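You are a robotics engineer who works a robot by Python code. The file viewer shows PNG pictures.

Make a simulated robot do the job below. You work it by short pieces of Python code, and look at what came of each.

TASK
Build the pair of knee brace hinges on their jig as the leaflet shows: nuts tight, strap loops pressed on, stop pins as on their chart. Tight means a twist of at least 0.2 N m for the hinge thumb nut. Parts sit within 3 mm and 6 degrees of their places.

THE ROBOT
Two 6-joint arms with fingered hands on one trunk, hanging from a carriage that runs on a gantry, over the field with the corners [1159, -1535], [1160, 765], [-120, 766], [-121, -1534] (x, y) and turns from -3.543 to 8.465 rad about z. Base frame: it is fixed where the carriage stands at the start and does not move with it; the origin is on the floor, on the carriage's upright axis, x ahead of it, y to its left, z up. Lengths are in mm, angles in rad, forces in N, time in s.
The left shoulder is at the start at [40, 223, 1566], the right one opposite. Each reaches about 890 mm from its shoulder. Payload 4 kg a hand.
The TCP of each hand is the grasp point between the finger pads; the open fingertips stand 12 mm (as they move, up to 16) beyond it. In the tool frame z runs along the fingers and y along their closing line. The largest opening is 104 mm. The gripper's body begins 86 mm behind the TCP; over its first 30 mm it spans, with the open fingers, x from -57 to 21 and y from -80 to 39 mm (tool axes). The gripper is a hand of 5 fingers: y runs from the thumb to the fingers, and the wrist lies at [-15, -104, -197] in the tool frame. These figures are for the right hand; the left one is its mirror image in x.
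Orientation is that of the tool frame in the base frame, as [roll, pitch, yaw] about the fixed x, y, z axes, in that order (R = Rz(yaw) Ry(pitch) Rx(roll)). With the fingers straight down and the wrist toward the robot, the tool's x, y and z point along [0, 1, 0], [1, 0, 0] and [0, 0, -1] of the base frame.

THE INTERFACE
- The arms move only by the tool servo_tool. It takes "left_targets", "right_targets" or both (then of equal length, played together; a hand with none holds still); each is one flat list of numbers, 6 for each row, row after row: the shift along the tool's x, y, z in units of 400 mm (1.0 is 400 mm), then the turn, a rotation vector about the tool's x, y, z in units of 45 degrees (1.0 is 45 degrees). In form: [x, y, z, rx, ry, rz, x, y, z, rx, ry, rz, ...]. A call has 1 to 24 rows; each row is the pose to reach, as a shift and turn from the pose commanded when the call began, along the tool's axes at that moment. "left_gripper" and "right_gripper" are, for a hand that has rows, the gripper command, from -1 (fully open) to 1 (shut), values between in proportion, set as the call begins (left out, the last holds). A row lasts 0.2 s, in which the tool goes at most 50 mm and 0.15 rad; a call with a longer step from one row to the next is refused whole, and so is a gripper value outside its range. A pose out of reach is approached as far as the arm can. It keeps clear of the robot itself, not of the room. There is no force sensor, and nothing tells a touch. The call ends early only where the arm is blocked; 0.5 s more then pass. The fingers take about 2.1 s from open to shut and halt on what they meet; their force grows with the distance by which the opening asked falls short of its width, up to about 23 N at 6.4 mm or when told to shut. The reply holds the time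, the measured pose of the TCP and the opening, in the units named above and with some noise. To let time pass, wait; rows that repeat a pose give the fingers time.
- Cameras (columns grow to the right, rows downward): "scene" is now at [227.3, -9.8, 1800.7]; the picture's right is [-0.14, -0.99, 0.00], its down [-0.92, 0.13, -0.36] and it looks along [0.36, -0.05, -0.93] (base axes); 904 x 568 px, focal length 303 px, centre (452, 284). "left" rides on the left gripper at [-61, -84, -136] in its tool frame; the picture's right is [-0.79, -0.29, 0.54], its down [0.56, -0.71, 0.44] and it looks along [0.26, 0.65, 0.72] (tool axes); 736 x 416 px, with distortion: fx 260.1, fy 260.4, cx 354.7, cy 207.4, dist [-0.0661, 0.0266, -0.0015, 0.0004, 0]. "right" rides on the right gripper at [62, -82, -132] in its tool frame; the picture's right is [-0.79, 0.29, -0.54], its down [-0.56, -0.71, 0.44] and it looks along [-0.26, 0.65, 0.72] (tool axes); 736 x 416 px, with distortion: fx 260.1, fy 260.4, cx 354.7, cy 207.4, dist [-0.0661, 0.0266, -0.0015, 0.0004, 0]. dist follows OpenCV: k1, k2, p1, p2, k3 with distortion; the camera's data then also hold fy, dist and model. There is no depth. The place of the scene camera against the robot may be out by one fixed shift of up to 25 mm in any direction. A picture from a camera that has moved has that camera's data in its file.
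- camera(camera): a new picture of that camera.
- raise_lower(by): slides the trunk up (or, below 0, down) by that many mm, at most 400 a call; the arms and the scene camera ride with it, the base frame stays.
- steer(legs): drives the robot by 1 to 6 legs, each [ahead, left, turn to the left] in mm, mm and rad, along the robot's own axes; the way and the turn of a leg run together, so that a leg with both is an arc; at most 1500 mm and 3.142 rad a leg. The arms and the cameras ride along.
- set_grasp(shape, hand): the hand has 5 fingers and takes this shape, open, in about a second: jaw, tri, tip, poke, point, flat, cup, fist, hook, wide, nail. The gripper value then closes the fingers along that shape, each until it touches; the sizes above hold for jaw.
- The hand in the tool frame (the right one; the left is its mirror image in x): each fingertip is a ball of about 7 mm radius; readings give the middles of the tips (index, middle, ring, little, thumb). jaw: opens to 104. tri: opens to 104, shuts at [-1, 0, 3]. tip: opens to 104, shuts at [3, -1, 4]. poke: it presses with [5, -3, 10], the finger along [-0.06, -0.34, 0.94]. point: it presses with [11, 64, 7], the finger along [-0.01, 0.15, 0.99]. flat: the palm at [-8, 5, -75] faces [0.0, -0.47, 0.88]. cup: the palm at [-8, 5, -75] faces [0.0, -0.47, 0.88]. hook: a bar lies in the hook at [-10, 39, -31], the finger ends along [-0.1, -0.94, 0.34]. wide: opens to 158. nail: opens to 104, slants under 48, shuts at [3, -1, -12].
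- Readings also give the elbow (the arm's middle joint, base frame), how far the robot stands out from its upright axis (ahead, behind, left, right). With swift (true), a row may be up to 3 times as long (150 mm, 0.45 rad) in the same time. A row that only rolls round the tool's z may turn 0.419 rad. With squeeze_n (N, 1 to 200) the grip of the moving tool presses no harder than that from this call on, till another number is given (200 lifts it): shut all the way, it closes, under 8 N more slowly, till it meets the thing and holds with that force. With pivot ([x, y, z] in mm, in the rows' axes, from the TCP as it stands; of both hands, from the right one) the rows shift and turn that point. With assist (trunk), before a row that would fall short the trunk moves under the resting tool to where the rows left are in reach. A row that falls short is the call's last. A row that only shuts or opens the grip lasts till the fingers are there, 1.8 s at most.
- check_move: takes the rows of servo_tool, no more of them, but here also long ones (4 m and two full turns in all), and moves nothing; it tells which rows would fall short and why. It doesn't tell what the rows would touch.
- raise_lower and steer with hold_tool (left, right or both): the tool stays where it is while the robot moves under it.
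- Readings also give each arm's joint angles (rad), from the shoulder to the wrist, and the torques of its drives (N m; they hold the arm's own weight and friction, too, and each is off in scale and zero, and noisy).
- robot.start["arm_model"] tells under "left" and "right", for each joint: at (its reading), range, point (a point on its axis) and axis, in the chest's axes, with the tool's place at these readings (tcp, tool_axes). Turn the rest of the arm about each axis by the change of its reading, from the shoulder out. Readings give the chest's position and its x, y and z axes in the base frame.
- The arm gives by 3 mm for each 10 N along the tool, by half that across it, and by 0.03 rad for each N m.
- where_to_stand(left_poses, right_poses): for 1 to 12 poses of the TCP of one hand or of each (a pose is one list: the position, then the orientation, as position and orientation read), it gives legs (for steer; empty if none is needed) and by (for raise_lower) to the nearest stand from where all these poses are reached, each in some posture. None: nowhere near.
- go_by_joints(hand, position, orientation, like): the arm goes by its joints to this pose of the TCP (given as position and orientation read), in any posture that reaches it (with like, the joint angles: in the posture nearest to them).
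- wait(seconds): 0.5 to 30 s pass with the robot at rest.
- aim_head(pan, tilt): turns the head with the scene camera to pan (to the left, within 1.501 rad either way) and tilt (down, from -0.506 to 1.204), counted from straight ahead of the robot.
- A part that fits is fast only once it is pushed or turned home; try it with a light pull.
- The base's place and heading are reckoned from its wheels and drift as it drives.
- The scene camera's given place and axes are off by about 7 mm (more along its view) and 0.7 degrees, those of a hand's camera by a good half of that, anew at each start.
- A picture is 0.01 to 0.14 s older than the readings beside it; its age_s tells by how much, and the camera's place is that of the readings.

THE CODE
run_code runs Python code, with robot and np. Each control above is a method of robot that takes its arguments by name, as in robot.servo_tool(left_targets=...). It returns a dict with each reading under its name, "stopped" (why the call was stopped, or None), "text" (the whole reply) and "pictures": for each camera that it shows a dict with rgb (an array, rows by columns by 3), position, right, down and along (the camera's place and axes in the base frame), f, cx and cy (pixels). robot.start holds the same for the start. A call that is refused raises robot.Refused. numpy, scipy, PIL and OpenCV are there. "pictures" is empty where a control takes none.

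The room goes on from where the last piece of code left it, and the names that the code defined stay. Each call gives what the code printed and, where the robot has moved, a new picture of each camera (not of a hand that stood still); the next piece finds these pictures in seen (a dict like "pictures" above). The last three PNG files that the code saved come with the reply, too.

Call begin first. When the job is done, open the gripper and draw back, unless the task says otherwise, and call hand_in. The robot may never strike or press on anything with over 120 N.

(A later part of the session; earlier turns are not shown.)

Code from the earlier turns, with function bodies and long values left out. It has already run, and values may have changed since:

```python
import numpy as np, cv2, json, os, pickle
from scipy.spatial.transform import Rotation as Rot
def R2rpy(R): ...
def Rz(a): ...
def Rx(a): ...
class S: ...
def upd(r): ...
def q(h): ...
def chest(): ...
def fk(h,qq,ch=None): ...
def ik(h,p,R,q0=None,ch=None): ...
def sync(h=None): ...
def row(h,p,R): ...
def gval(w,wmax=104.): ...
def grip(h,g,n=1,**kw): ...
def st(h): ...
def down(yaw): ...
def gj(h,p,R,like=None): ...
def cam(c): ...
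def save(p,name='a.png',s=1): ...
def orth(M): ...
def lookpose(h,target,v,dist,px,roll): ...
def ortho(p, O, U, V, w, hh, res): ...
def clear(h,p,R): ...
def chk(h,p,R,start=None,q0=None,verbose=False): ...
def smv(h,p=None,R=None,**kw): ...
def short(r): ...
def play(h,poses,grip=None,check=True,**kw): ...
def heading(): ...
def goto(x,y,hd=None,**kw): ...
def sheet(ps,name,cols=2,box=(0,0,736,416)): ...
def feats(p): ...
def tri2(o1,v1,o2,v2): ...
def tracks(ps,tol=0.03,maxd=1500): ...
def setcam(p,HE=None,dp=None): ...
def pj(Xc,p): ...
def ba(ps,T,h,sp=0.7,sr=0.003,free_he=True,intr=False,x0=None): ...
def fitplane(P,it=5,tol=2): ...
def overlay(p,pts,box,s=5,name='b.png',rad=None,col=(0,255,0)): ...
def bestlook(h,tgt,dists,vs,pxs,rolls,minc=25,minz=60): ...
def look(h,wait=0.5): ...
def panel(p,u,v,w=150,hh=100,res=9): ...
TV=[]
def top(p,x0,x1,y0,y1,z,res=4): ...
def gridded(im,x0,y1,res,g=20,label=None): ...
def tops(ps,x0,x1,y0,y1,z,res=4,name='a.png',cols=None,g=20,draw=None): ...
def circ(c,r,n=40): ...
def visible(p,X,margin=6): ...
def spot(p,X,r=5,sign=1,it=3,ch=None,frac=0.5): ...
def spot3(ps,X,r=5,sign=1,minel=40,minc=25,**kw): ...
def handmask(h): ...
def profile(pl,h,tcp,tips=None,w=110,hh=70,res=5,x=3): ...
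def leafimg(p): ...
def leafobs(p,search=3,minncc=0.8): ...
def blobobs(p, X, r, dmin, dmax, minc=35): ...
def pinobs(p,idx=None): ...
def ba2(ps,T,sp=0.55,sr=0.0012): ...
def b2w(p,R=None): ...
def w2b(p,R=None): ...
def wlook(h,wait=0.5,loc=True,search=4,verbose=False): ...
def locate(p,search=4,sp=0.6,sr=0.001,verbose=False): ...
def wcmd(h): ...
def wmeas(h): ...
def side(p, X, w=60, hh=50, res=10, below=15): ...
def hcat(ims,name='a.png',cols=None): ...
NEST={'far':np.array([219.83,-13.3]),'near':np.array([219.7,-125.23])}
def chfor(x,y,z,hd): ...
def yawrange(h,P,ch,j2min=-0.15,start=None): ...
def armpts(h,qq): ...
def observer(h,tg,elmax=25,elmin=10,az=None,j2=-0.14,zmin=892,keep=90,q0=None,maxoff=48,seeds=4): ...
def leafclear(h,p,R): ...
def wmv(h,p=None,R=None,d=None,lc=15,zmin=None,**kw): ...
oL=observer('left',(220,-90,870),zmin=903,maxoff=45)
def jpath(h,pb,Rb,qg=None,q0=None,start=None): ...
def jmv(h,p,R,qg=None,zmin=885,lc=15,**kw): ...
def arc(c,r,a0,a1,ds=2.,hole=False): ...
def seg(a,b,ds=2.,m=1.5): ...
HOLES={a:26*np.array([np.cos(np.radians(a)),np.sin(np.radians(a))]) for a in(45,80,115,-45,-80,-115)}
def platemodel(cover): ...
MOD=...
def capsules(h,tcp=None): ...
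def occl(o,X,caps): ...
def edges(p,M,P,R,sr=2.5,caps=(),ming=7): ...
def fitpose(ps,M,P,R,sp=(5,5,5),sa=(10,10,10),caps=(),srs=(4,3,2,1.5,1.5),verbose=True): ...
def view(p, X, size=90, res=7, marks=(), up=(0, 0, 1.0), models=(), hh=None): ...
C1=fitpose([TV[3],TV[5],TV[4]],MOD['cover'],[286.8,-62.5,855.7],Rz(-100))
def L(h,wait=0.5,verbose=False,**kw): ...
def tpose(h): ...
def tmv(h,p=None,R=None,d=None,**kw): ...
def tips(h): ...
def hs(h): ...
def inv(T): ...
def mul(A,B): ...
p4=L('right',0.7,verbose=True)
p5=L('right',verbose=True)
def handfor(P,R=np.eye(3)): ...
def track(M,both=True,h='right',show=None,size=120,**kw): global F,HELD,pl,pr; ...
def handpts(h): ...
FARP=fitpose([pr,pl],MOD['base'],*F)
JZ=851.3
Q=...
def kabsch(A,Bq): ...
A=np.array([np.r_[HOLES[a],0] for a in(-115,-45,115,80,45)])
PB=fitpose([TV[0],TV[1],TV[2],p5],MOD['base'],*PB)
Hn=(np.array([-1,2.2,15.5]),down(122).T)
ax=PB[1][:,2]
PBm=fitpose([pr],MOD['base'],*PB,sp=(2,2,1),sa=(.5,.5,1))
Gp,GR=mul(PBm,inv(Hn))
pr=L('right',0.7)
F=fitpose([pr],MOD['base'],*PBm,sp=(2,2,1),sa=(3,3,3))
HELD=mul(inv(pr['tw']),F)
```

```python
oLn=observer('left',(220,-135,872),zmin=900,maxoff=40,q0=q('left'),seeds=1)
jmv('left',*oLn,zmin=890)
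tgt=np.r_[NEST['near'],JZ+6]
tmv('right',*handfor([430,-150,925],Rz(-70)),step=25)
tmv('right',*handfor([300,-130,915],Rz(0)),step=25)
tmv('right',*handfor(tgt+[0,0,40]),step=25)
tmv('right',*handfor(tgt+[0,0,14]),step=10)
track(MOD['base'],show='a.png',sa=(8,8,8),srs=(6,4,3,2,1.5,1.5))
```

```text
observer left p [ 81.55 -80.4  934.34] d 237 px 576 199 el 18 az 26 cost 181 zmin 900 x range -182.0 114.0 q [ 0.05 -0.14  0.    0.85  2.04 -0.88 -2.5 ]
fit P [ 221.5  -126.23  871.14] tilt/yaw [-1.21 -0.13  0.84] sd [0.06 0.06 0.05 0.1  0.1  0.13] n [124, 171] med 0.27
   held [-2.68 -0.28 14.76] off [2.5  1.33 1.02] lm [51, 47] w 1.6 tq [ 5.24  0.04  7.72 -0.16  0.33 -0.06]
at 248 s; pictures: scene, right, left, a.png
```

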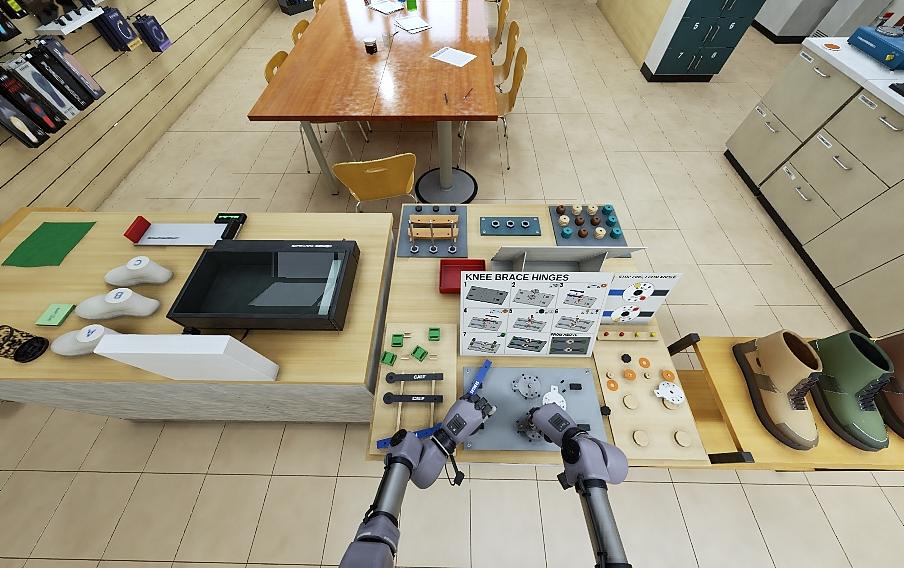

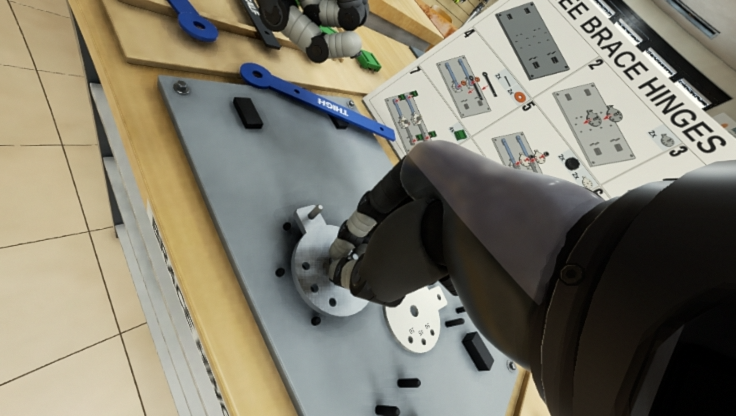

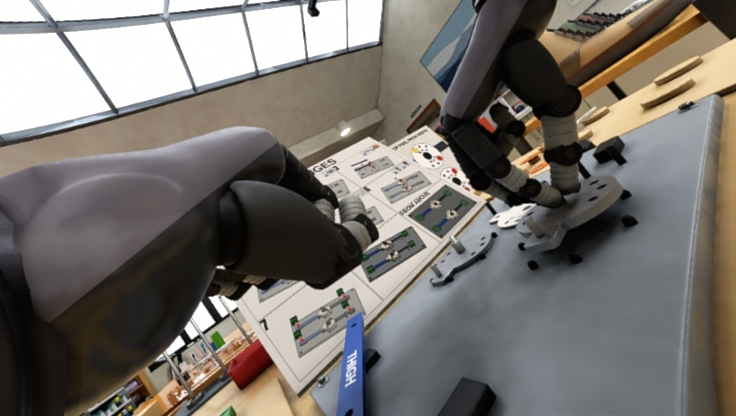

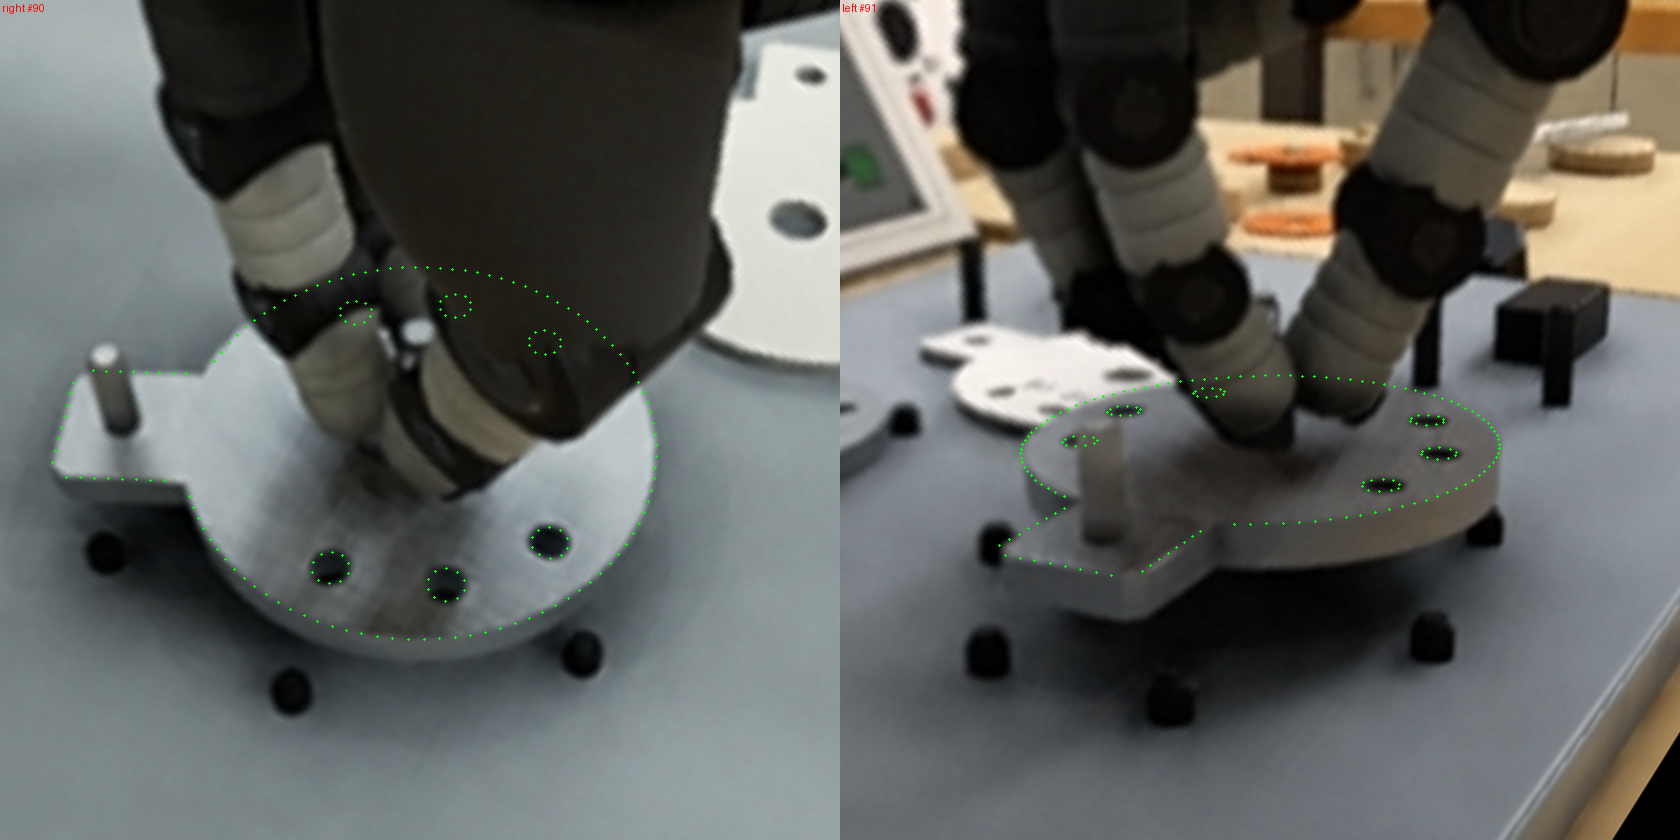

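```python
def descend(M,tgt,heights,R=np.eye(3),h='right',tol=0.9,both=True,**kw):
    # heights above the seat; a height with a gate is repeated until the part is centred
    offs=[S.off[h][0]]
    for z in heights:
        gate=isinstance(z,tuple); z=z[0] if gate else z
        for k in range(4 if gate else 1):
            S.off[h]=(np.mean(offs[-3:],0)*.5+offs[-1]*.5,S.off[h][1])
            tmv(h,*handfor(tgt+[0,0,z],R),step=3); track(M,both=both,h=h,**kw); offs.append(S.off[h][0])
            e=F[0]-tgt; print('   z',z,'err',e)
            if not gate or np.hypot(*e[:2])<tol: break
        else: raise RuntimeError('not centred')
        if e[2]-z>1.8: print('   blocked?'); return False
    return True
descend(MOD['base'],tgt,[10,(7,),3.5,0,-1.2],show='a.png')
```

```text
fit P [ 219.88 -125.61  867.34] tilt/yaw [ 0.03 -0.09  0.37] sd [0.06 0.05 0.05 0.09 0.09 0.13] n [123, 176] med 0.23
   held [-2.76  0.01 15.22] off [2.79 0.66 1.5 ] lm [52, 47] w 1.6 tq [ 5.75 -0.33  7.29 -0.13  0.46 -0.09]
   z 10 err [ 0.18 -0.38 10.04]
fit P [ 218.67 -125.53  863.89] tilt/yaw [-0.   -0.52 -0.53] sd [0.05 0.05 0.05 0.1  0.09 0.13] n [121, 187] med 0.24
   held [-2.75  0.04 15.04] off [1.79 0.51 0.79] lm [54, 47] w 0.9 tq [ 4.92  0.14  7.41 -0.14  0.32 -0.06]
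   z 7 err [-1.03 -0.3   6.59]
fit P [ 220.32 -125.55  863.49] tilt/yaw [-0.05 -0.09 -0.03] sd [0.06 0.05 0.05 0.1  0.09 0.13] n [121, 183] med 0.25
   held [-2.79  0.1  15.24] off [2.69 0.28 0.34] lm [54, 47] w 0.9 tq [ 5.1  -0.06  7.5  -0.13  0.38 -0.04]
   z 7 err [ 0.62 -0.32  6.19]
fit P [ 220.16 -124.05  860.75] tilt/yaw [-0.07  0.18  0.13] sd [0.06 0.06 0.06 0.1  0.11 0.14] n [109, 179] med 0.27
   held [-2.92  0.47 15.24] off [3.1  1.21 0.51] lm [55, 48] w 0.9 tq [ 5.29  0.44  7.41 -0.14  0.33 -0.08]
   z 3.5 err [0.46 1.18 3.45]
fit P [ 218.9  -124.74  857.57] tilt/yaw [-0.02 -0.17  0.16] sd [0.06 0.05 0.05 0.1  0.1  0.12] n [119, 145] med 0.19
   held [-3.01  0.65 15.87] off [2.12 1.19 1.42] lm [56, 48] w 1.0 tq [ 4.96 -0.02  7.11 -0.09  0.17 -0.04]
   z 0 err [-0.8   0.49  0.27]
fit P [ 219.73 -124.84  856.66] tilt/yaw [ 0.07 -0.29 -0.6 ] sd [0.06 0.05 0.05 0.1  0.09 0.12] n [118, 168] med 0.18
   held [-2.95  0.69 15.84] off [2.46 1.42 1.6 ] lm [55, 48] w 1.0 tq [ 3.64  0.87  6.09 -0.27  0.01 -0.03]
   z -1.2 err [ 0.03  0.39 -0.64]
at 255 s; pictures: scene, right, a.png
```

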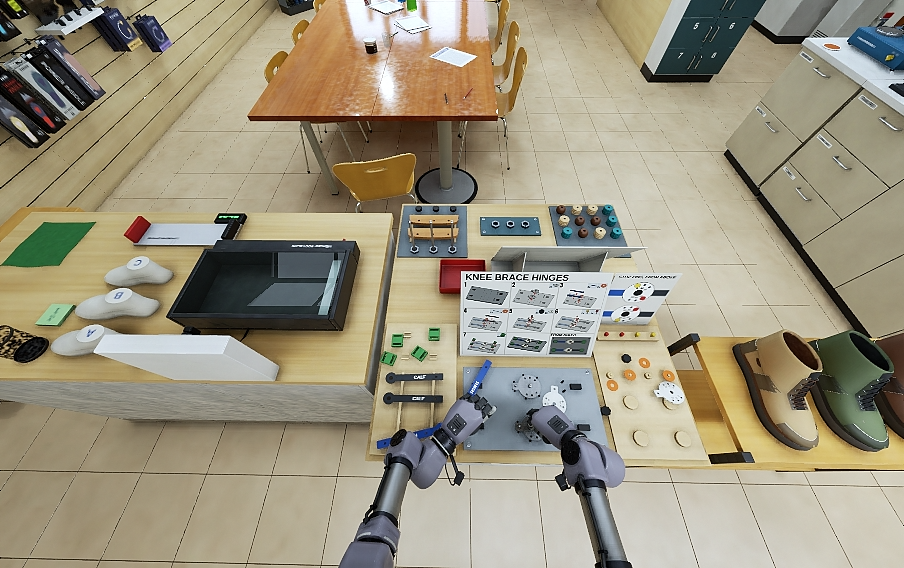

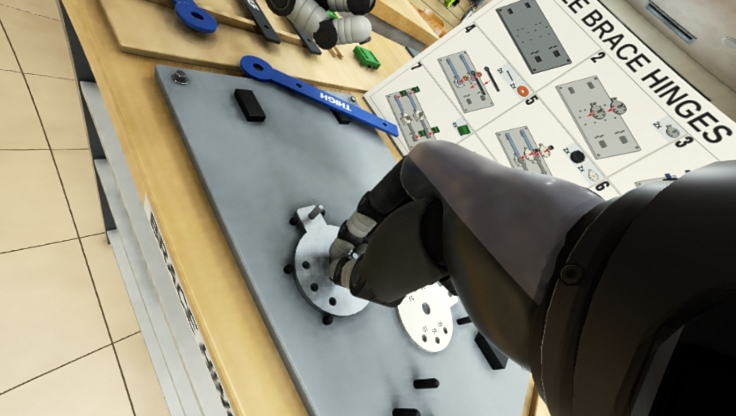

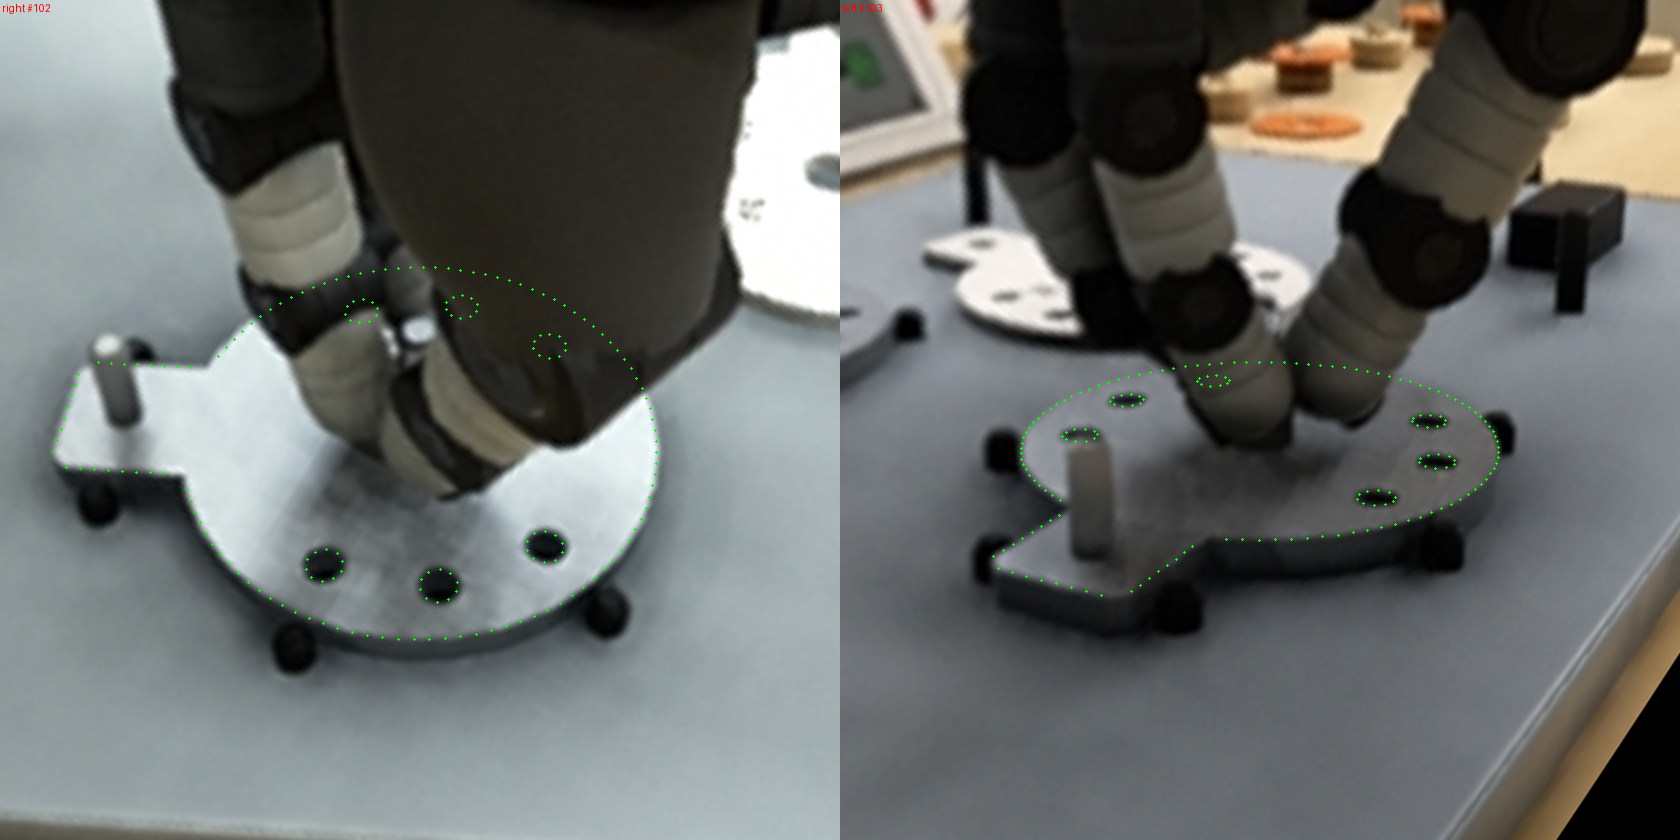

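```python
tmv('right',d=[0,0,0.6]); grip('right',gval(28)); upd(robot.wait(seconds=0.5)); tmv('right',d=[0,0,45],step=10)
pr=L('right'); pl=L('left',0)
NEARP=fitpose([pr,pl],MOD['base'],*F)
fitpose([pl],MOD['base'],*FARP,sp=(1,1,1),sa=(1,1,1))
S.freepins=[12,13,14,15]
hcat([view(pr,F[0],120,models=[(MOD['base'],*NEARP)]),view(pl,F[0],120,models=[(MOD['base'],*NEARP)])])
# how the true pose, the reading and the command differ over the pictures so far
E=np.array([np.r_[p['tw'][0]-p['cmdw'][0],p['tcp'][0]-p['cmdw'][0],p['tw'][0]-p['tcp'][0]] for p in S.pics if p['cam']=='right' and p.get('nlm',0)>30])
print(E); print(E.std(0))
```

```text
fit P [ 219.62 -125.19  856.89] tilt/yaw [ 0.13 -0.16 -0.72] sd [0.05 0.04 0.04 0.08 0.07 0.1 ] n [150, 203] med 0.16
fit P [220.66 -13.02 857.01] tilt/yaw [ 0.14 -0.66 -0.36] sd [0.49 0.52 0.23 0.16 0.16 0.39] n [194] med 0.27
[[ 2.58 -0.37  0.34  1.8  -1.3   0.9   0.78  0.93 -0.56]
 [ 2.56 -0.35  0.37  1.8  -1.3   1.    0.76  0.95 -0.63]
 [ 0.53  2.81 -0.07  1.6   3.11  1.3  -1.07 -0.29 -1.37]
 [ 1.28  3.04  0.69  1.03  3.32  0.73  0.25 -0.28 -0.04]
 [ 0.93  0.75  1.16  1.88  0.95  0.49 -0.95 -0.2   0.67]
 [ 1.92  0.12  1.16  2.42  0.06  0.66 -0.5   0.06  0.5 ]
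 [ 1.86  0.13  0.95  2.42 -0.04  0.66 -0.57  0.17  0.29]
 [ 2.14  0.27  1.38  2.82 -0.74  1.46 -0.69  1.01 -0.08]
 [ 2.43 -0.09  0.58  3.01  0.9   0.74 -0.58 -0.99 -0.16]
 [ 1.77  0.35  0.44  1.79 -0.5   0.35 -0.02  0.85  0.08]
 [ 2.29  0.69  1.09  3.07  0.77  1.52 -0.78 -0.07 -0.43]
 [ 2.58  0.8   1.24  2.82  0.48  2.85 -0.24  0.32 -1.61]
 [ 2.61  0.7   1.17  2.92  0.47  0.94 -0.31  0.23  0.23]
 [ 2.62  0.82  2.12  2.92  0.57  1.84 -0.3   0.25  0.28]
 [ 1.67  0.11  1.37  1.22 -0.13  2.34  0.45  0.25 -0.97]
 [ 2.5   1.33  1.02  2.79  1.17  1.66 -0.29  0.16 -0.65]
 [ 2.79  0.66  1.5   2.48  0.15  2.35  0.31  0.51 -0.85]
 [ 1.79  0.51  0.79  2.28 -0.28  1.36 -0.49  0.79 -0.57]
 [ 2.69  0.28  0.34  3.47 -0.2   0.79 -0.78  0.48 -0.45]
 [ 3.1   1.21  0.51  3.93  0.5   0.96 -0.83  0.71 -0.44]
 [ 2.12  1.19  1.42  1.96 -0.28  2.23  0.16  1.47 -0.81]
 [ 2.46  1.42  1.6   3.08  1.77  2.56 -0.62 -0.34 -0.95]
 [ 1.65  0.52  0.15  0.98 -0.13  0.66  0.67  0.65 -0.51]]
[0.61 0.83 0.53 0.76 1.13 0.71 0.55 0.55 0.57]
at 260 s; pictures: scene, right, a.png
```

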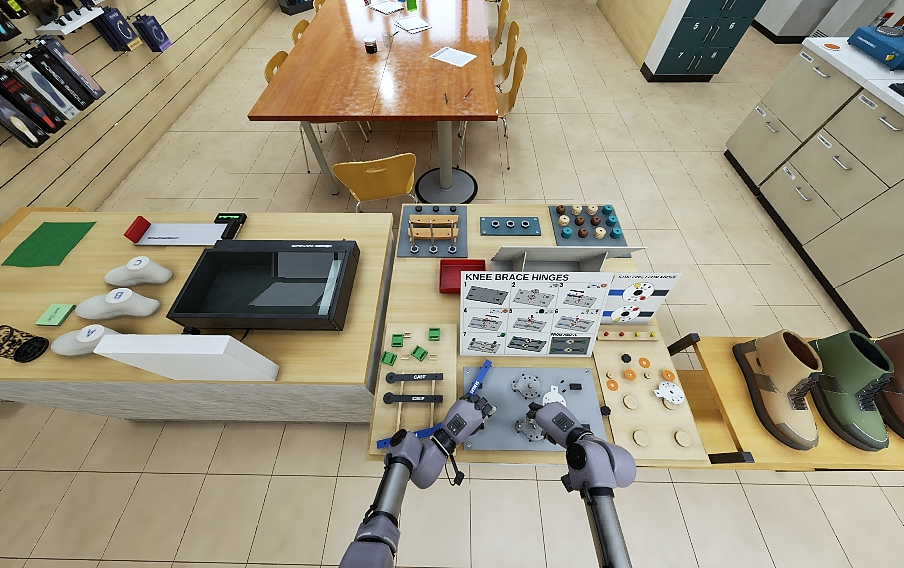

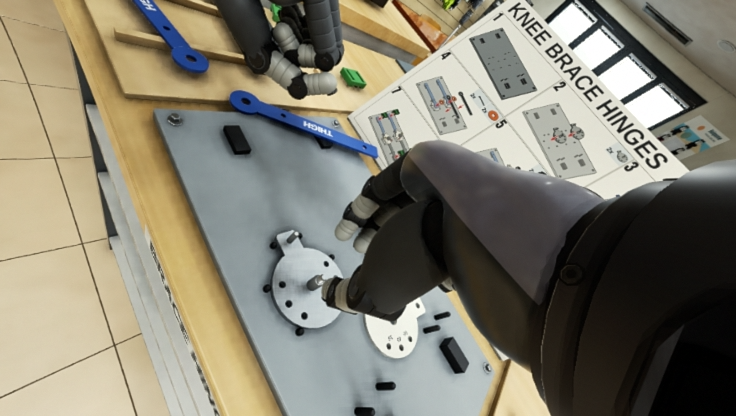

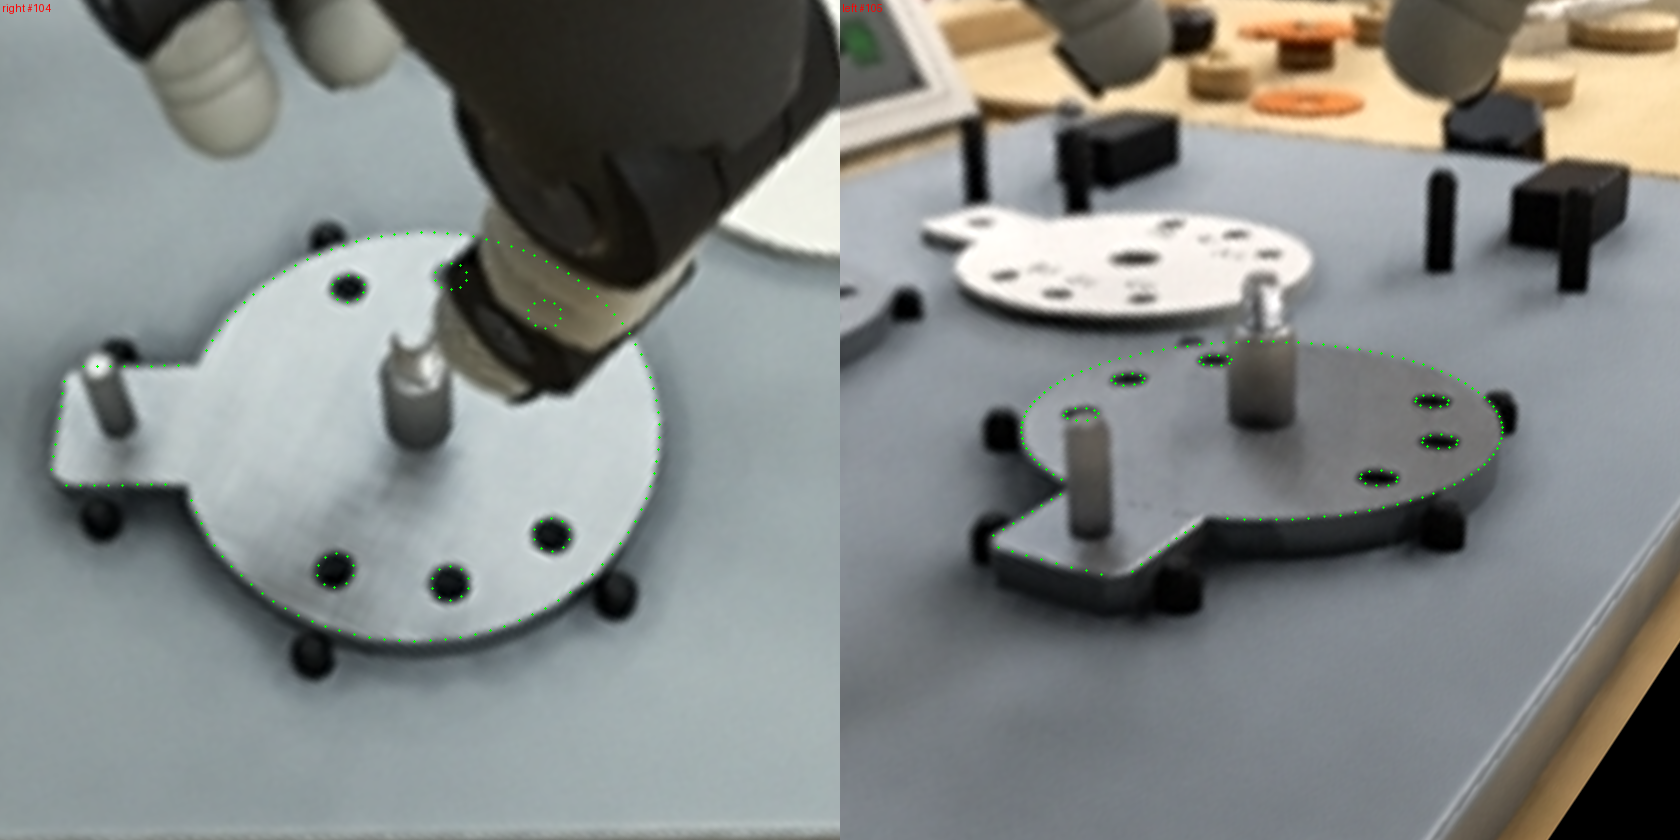

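```python
lib17=r'''
def wchest():
    c,C=chest(); return b2w(c,C)
def reloc(hands=('right','left'),search=14):
    got=[]
    for h in hands:
        p=wlook(h,0.5 if not got else 0,loc=False)
        if locate(p,search=search,sp=8,sr=0.004) and p['nlm']>=15 and locate(p,search=3,sp=8,sr=0.004) and p['lmerr']<0.25:
            tw=(p['tcp'][0]+p['dp'][:3],Rot.from_rotvec(p['dp'][3:]).as_matrix()@p['tcp'][1]); got.append((p['tcpb'],tw))
            print('  reloc',h,'n',p['nlm'],'med %.2f'%p['lmerr'],'dp',p['dp'][:3],np.degrees(p['dp'][3:]))
    if not got: print('RELOC FAILED'); return False
    yaw=np.mean([np.degrees(Rot.from_matrix(w[1]@b[1].T).as_rotvec()[2]) for b,w in got]); A=Rz(yaw)
    S.WB=(A,np.mean([w[0]-A@b[0] for b,w in got],0)); print('  WB yaw %.2f'%yaw,'shift at the jig',b2w(np.array([220,-70,860.]))-[220,-70,860],'chest',wchest()[0])
    return True
def stand(x=None,y=None,z=None,hd=None,loc=('right','left')):
    c,C=wchest(); h0=np.degrees(np.arctan2(C[1,0],C[0,0])); cb,Cb=chest()
    x=c[0] if x is None else x; y=c[1] if y is None else y
    rel={h:mul(inv((cb,Cb)),S.cmd[h]) for h in S.cmd}
    if z is not None and z-c[2]>3: upd(robot.raise_lower(by=float(z-c[2])))
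    d=Rz(h0).T@np.array([x-c[0],y-c[1],0]); legs=[]
    if np.hypot(d[0],d[1])>3: legs.append([float(d[0]),float(d[1]),0.])
    if hd is not None and abs(hd-h0)>1.5: legs.append([0.,0.,float(np.radians(hd-h0))])
    if legs:
        r=upd(robot.steer(legs=legs)); ex={k:v for k,v in r.items() if k not in robot.start}
        if ex: print('EXTRA',ex)
    if z is not None and z-c[2]<-3: upd(robot.raise_lower(by=float(z-c[2])))
    upd(robot.wait(seconds=0.8)); sync()
    for h in S.off: S.off[h]=(np.zeros(3),np.eye(3))
    print('stand',wchest()[0],'hd %.2f'%np.degrees(np.arctan2(wchest()[1][1,0],wchest()[1][0,0])))
    if loc: reloc(loc)
'''
open('lib17.py','w').write(lib17); exec(lib17)
wmv('right',[300,-130,1020],down(115))
jmv('left',oL[0]+[-60,-20,125],oL[1],zmin=890)
stand(27,-490,1490)
for yw in (175,185,195): print(yw,ik('right',*w2b([286.7,-62.4,865],down(yw)),[0,.5,0,1.2,1.2,-.8,-1.6]))
```

```text
stand [  27.7 -490.3 1490.6] hd 90.10
  reloc right n 75 med 0.03 dp [-0.23  1.4  -0.2 ] [ 0.09  0.01 -0.  ]
  reloc left n 116 med 0.06 dp [0.82 0.58 0.4 ] [-0.08 -0.08 -0.15]
  WB yaw -0.07 shift at the jig [0.31 0.9  0.1 ] chest [  27.46 -489.15 1490.7 ]
175 (array([ 0.2 ,  0.2 ,  0.  ,  1.24,  0.84, -1.46, -1.62]), 2.1875747968208102e-13)
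185 (array([ 0.27,  0.18,  0.  ,  1.15,  0.81, -1.55, -1.78]), 8.448391924097663e-13)
195 (array([ 0.34,  0.16,  0.  ,  1.06,  0.76, -1.63, -1.95]), 1.6134977511692965e-10)
at 266 s; pictures: scene, right, left
```

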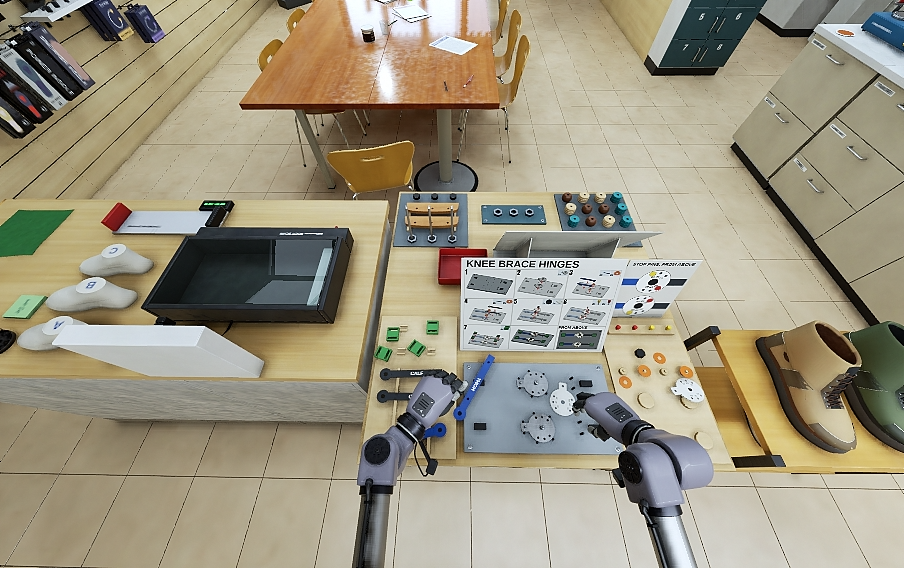

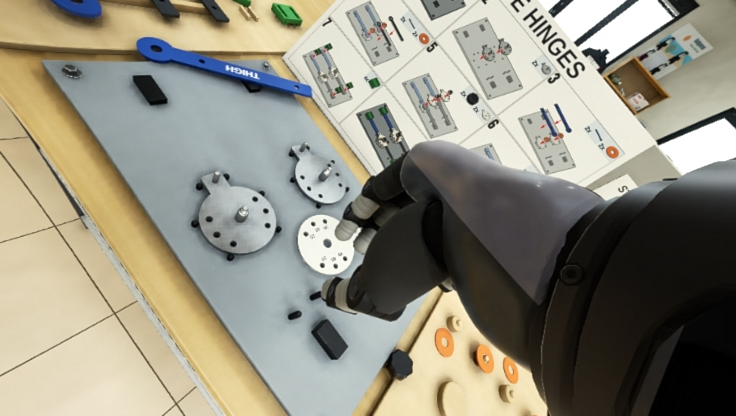

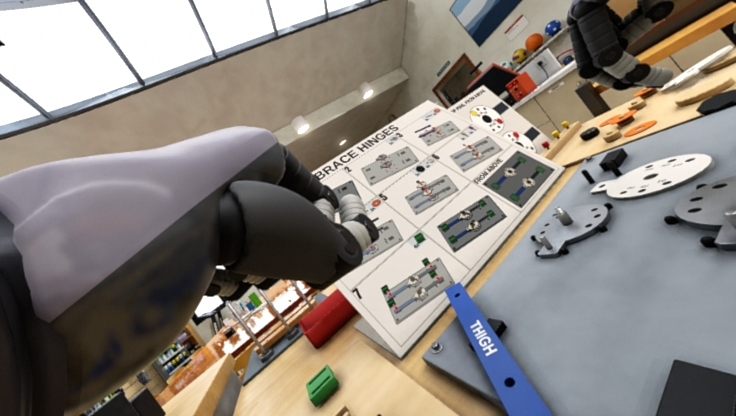

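```python
grip('right',gval(78)); R=down(185)@Rx(-1.2)
G=np.r_[C1[0][:2],JZ+12.3]-down(185)@[-0.4,0.5,0]
jmv('right',G+[0,0,45],R,qg=[.27,.18,0,1.15,.81,-1.55,-1.78],zmin=890)
pr=L('right',verbose=True); print(tips('right')[[0,1,4]])
Cm=fitpose([pr],MOD['cover'],*C1,sp=(2,2,1),sa=(.3,.3,1))
tmv('right',G+[0,0,15]+(Cm[0]-C1[0]),R,step=10); pr=L('right',verbose=True); Cm=fitpose([pr],MOD['cover'],*C1,sp=(2,2,1),sa=(.3,.3,1)); print(mul(inv(pr['tw']),Cm)[0])
tmv('right',G+[0,0,4]+(Cm[0]-C1[0])*[1,1,0],R,step=5); pr=L('right',verbose=True); pl=L('left',0,verbose=True); Cm=fitpose([pr],MOD['cover'],*C1,sp=(2,2,1),sa=(.3,.3,1)); print(mul(inv(pr['tw']),Cm)[0]); hs('right')
hcat([view(pr,C1[0],130,6.4,models=[(MOD['cover'],*Cm)]),view(pl,C1[0],130,6.4)])
```

```text
Traceback (most recent call last):
  File "code53", line 4, in <module>
    jmv('right',G+[0,0,45],R,qg=[.27,.18,0,1.15,.81,-1.55,-1.78],zmin=890)
    ~~~^^^^^^^^^^^^^^^^^^^^^^^^^^^^^^^^^^^^^^^^^^^^^^^^^^^^^^^^^^^^^^^^^^^
RuntimeError: z clearance 883
at 268 s; pictures: scene, right
```

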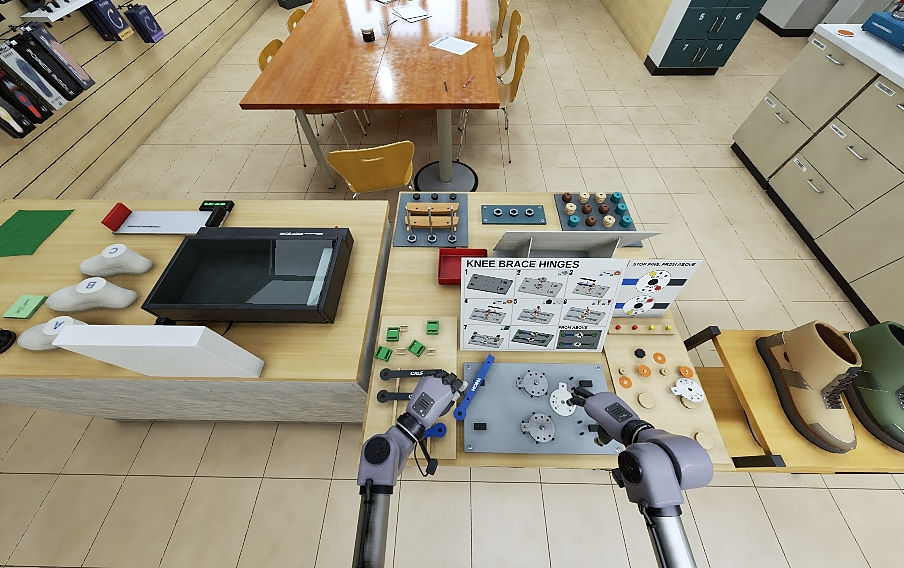

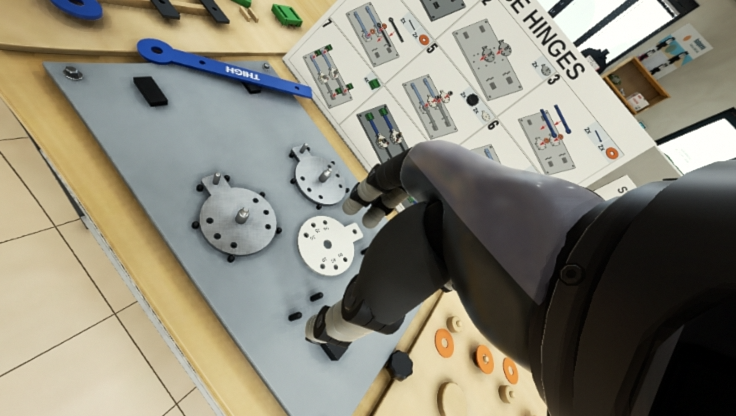

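```python
wmv('right',G+[0,0,60],R)
pr=L('right',verbose=True); print(tips('right')[[0,1,4]])
Cm=fitpose([pr],MOD['cover'],*C1,sp=(2,2,1),sa=(.3,.3,1))
tmv('right',G+[0,0,15]+(Cm[0]-C1[0]),R,step=10); pr=L('right',verbose=True); Cm=fitpose([pr],MOD['cover'],*C1,sp=(2,2,1),sa=(.3,.3,1)); print(mul(inv(pr['tw']),Cm)[0])
tmv('right',G+[0,0,4]+(Cm[0]-C1[0])*[1,1,0],R,step=5); pr=L('right',verbose=True); pl=L('left',0,verbose=True); Cm=fitpose([pr],MOD['cover'],*C1,sp=(2,2,1),sa=(.3,.3,1)); print(mul(inv(pr['tw']),Cm)[0]); hs('right')
hcat([view(pr,C1[0],130,6.4,models=[(MOD['cover'],*Cm)]),view(pl,C1[0],130,6.4)])
```

```text
loc right #108 n 2 pins 2 med 0.27 dp [-0.75 -1.02  0.72] [-0.02  0.   -0.01]
[[ 10.4  46.4   5. ]
 [-10.2  45.9   4.4]
 [  0.2 -46.9   2.9]]
fit P [287.1  -62.55 855.81] tilt/yaw [   0.15    0.01 -100.17] sd [0.22 0.1  0.41 0.24 0.24 0.2 ] n [126] med 0.11
loc right #109 n 2 pins 2 med 0.15 dp [ 0.64 -0.98  0.4 ] [-0.01 -0.    0.  ]
fit P [287.18 -62.59 855.84] tilt/yaw [   0.2     0.1  -100.25] sd [0.2  0.08 0.35 0.22 0.21 0.19] n [143] med 0.16
[ 0.89  0.02 21.87]
loc right #110 n 2 pins 2 med 0.04 dp [ 1.23 -1.49 -0.44] [0.   0.   0.01]
loc left #111 n 115 pins 0 med 0.07 dp [-0.7  -0.59  0.59] [ 0.   -0.08  0.05]
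fit P [287.37 -62.54 856.55] tilt/yaw [  -0.02   -0.01 -100.  ] sd [0.21 0.09 0.35 0.22 0.21 0.21] n [142] med 0.17
[-1.23  0.07 12.13]
right t 274.1 meas-cmd [-2.67  1.86  1.11] [0.15 0.01 0.1 ] w 81.6 tq [11.79  4.04  6.82  0.1  -0.28 -0.05] tips [[10.4, 46.4, 5.0], [-10.2, 45.9, 4.4], [0.2, -46.9, 2.9]]
at 274 s; pictures: scene, right, a.png
```

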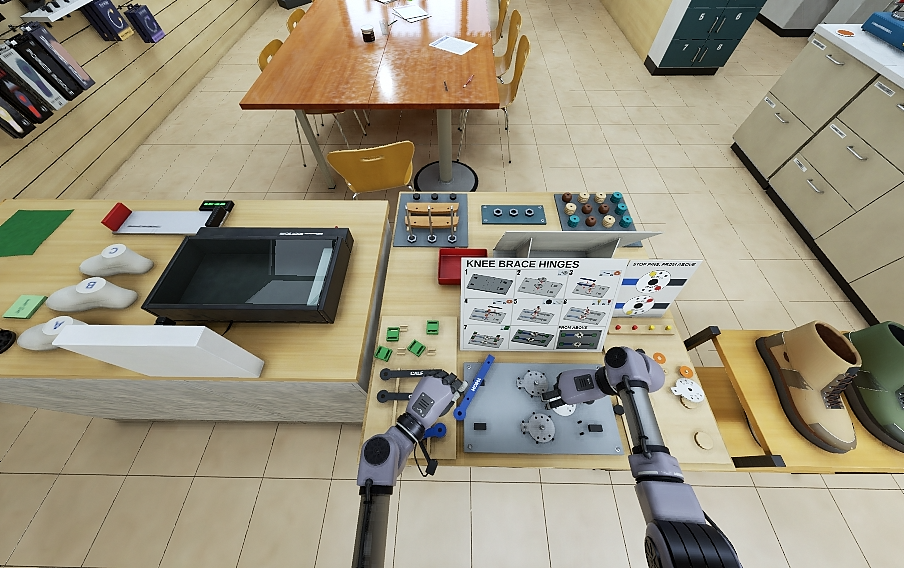

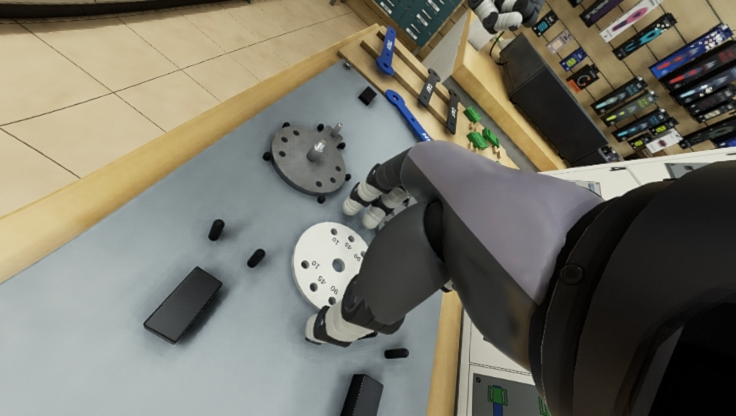

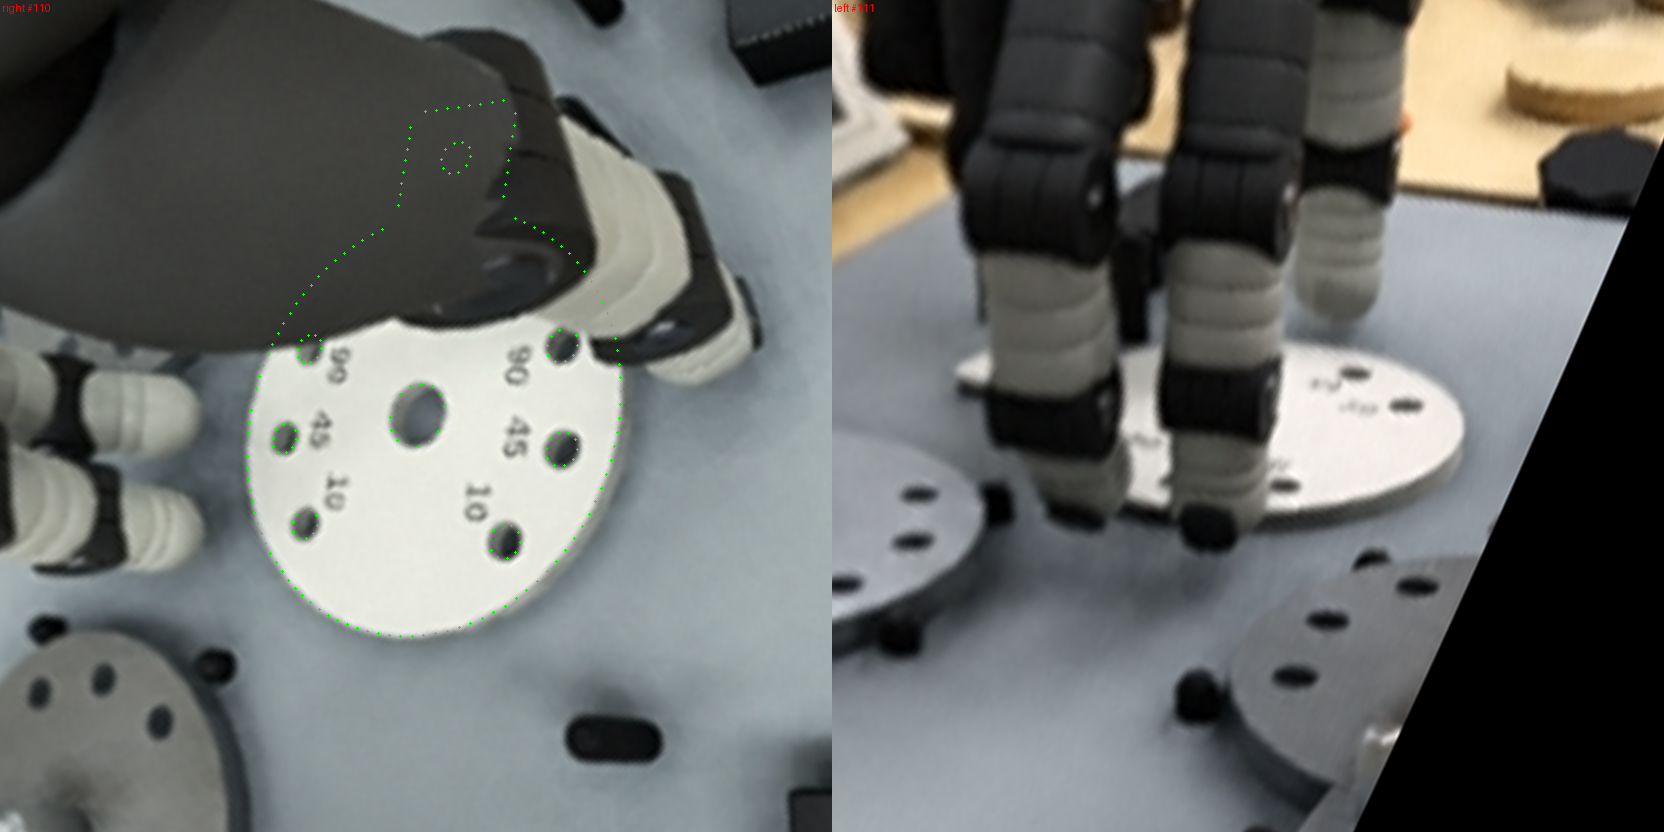

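```python
tmv('right',d=[0,0,-3.3],step=2); pr=L('right'); hs('right'); print(pr['tw'][0])
tmv('right',d=[0,0,-1.5],step=2); pr=L('right'); hs('right'); print(pr['tw'][0])
grip('right',1,squeeze_n=8); pr=L('right',0.7); hs('right'); print(pr['tw'][0])
F=fitpose([pr],MOD['cover'],*Cm,sp=(3,3,1),sa=(2,2,3)); HELD=mul(inv(pr['tw']),F); print(HELD[0]); p0=pr
tmv('right',d=[0,0,8],step=2); track(MOD['cover'],show='a.png',sp=(3,3,8),sa=(8,8,8),srs=(8,6,4,3,2,1.5,1.5)); hs('right')
```

```text
right t 275.4 meas-cmd [-0.97  1.06 -1.19] [0.15 0.01 0.1 ] w 81.6 tq [11.83  3.37  6.6   0.11 -0.31 -0.08] tips [[10.4, 46.4, 5.0], [-10.2, 45.9, 4.4], [0.2, -46.9, 2.9]]
[287.68 -63.99 864.16]
right t 276.4 meas-cmd [-1.77  1.96  1.61] [ 0.16 -0.1   0.04] w 80.8 tq [11.04  3.5   6.43 -0.13 -0.24 -0.11] tips [[10.4, 46.4, 5.0], [-10.2, 45.9, 4.4], [0.2, -46.9, 2.9]]
[288.01 -62.6  864.55]
right t 278.8 meas-cmd [-1.77  2.96  2.31] [0.21 0.02 0.1 ] w 55.2 tq [10.64  3.47  5.94  0.08 -0.11 -0.07] tips [[8.0, 30.4, 3.6], [-9.1, 30.9, 4.3], [-0.3, -40.3, 3.6]]
[288.28 -62.42 865.13]
fit P [288.43 -62.29 856.24] tilt/yaw [   6.65    2.3  -100.59] sd [0.37 0.15 0.56 0.47 0.39 0.29] n [79] med 0.38
[-0.08 -0.38  8.88]
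fit P [291.81 -64.55 859.79] tilt/yaw [  -1.31    0.36 -100.8 ] sd [0.05 0.05 0.05 0.12 0.11 0.18] n [116, 124] med 0.24
   held [ 0.94 -3.69 11.77] off [-0.95  0.19  0.46] lm [2, 115] w 46.8 tq [12.44  4.14  6.75  0.12 -0.25 -0.09]
right t 280.4 meas-cmd [-0.67  0.66  0.21] [0.15 0.01 0.1 ] w 46.8 tq [12.44  4.14  6.75  0.12 -0.25 -0.09] tips [[7.8, 28.2, 4.5], [-10.3, 30.8, 4.1], [0.0, -34.7, 3.3]]
at 280 s; pictures: scene, right, a.png
```

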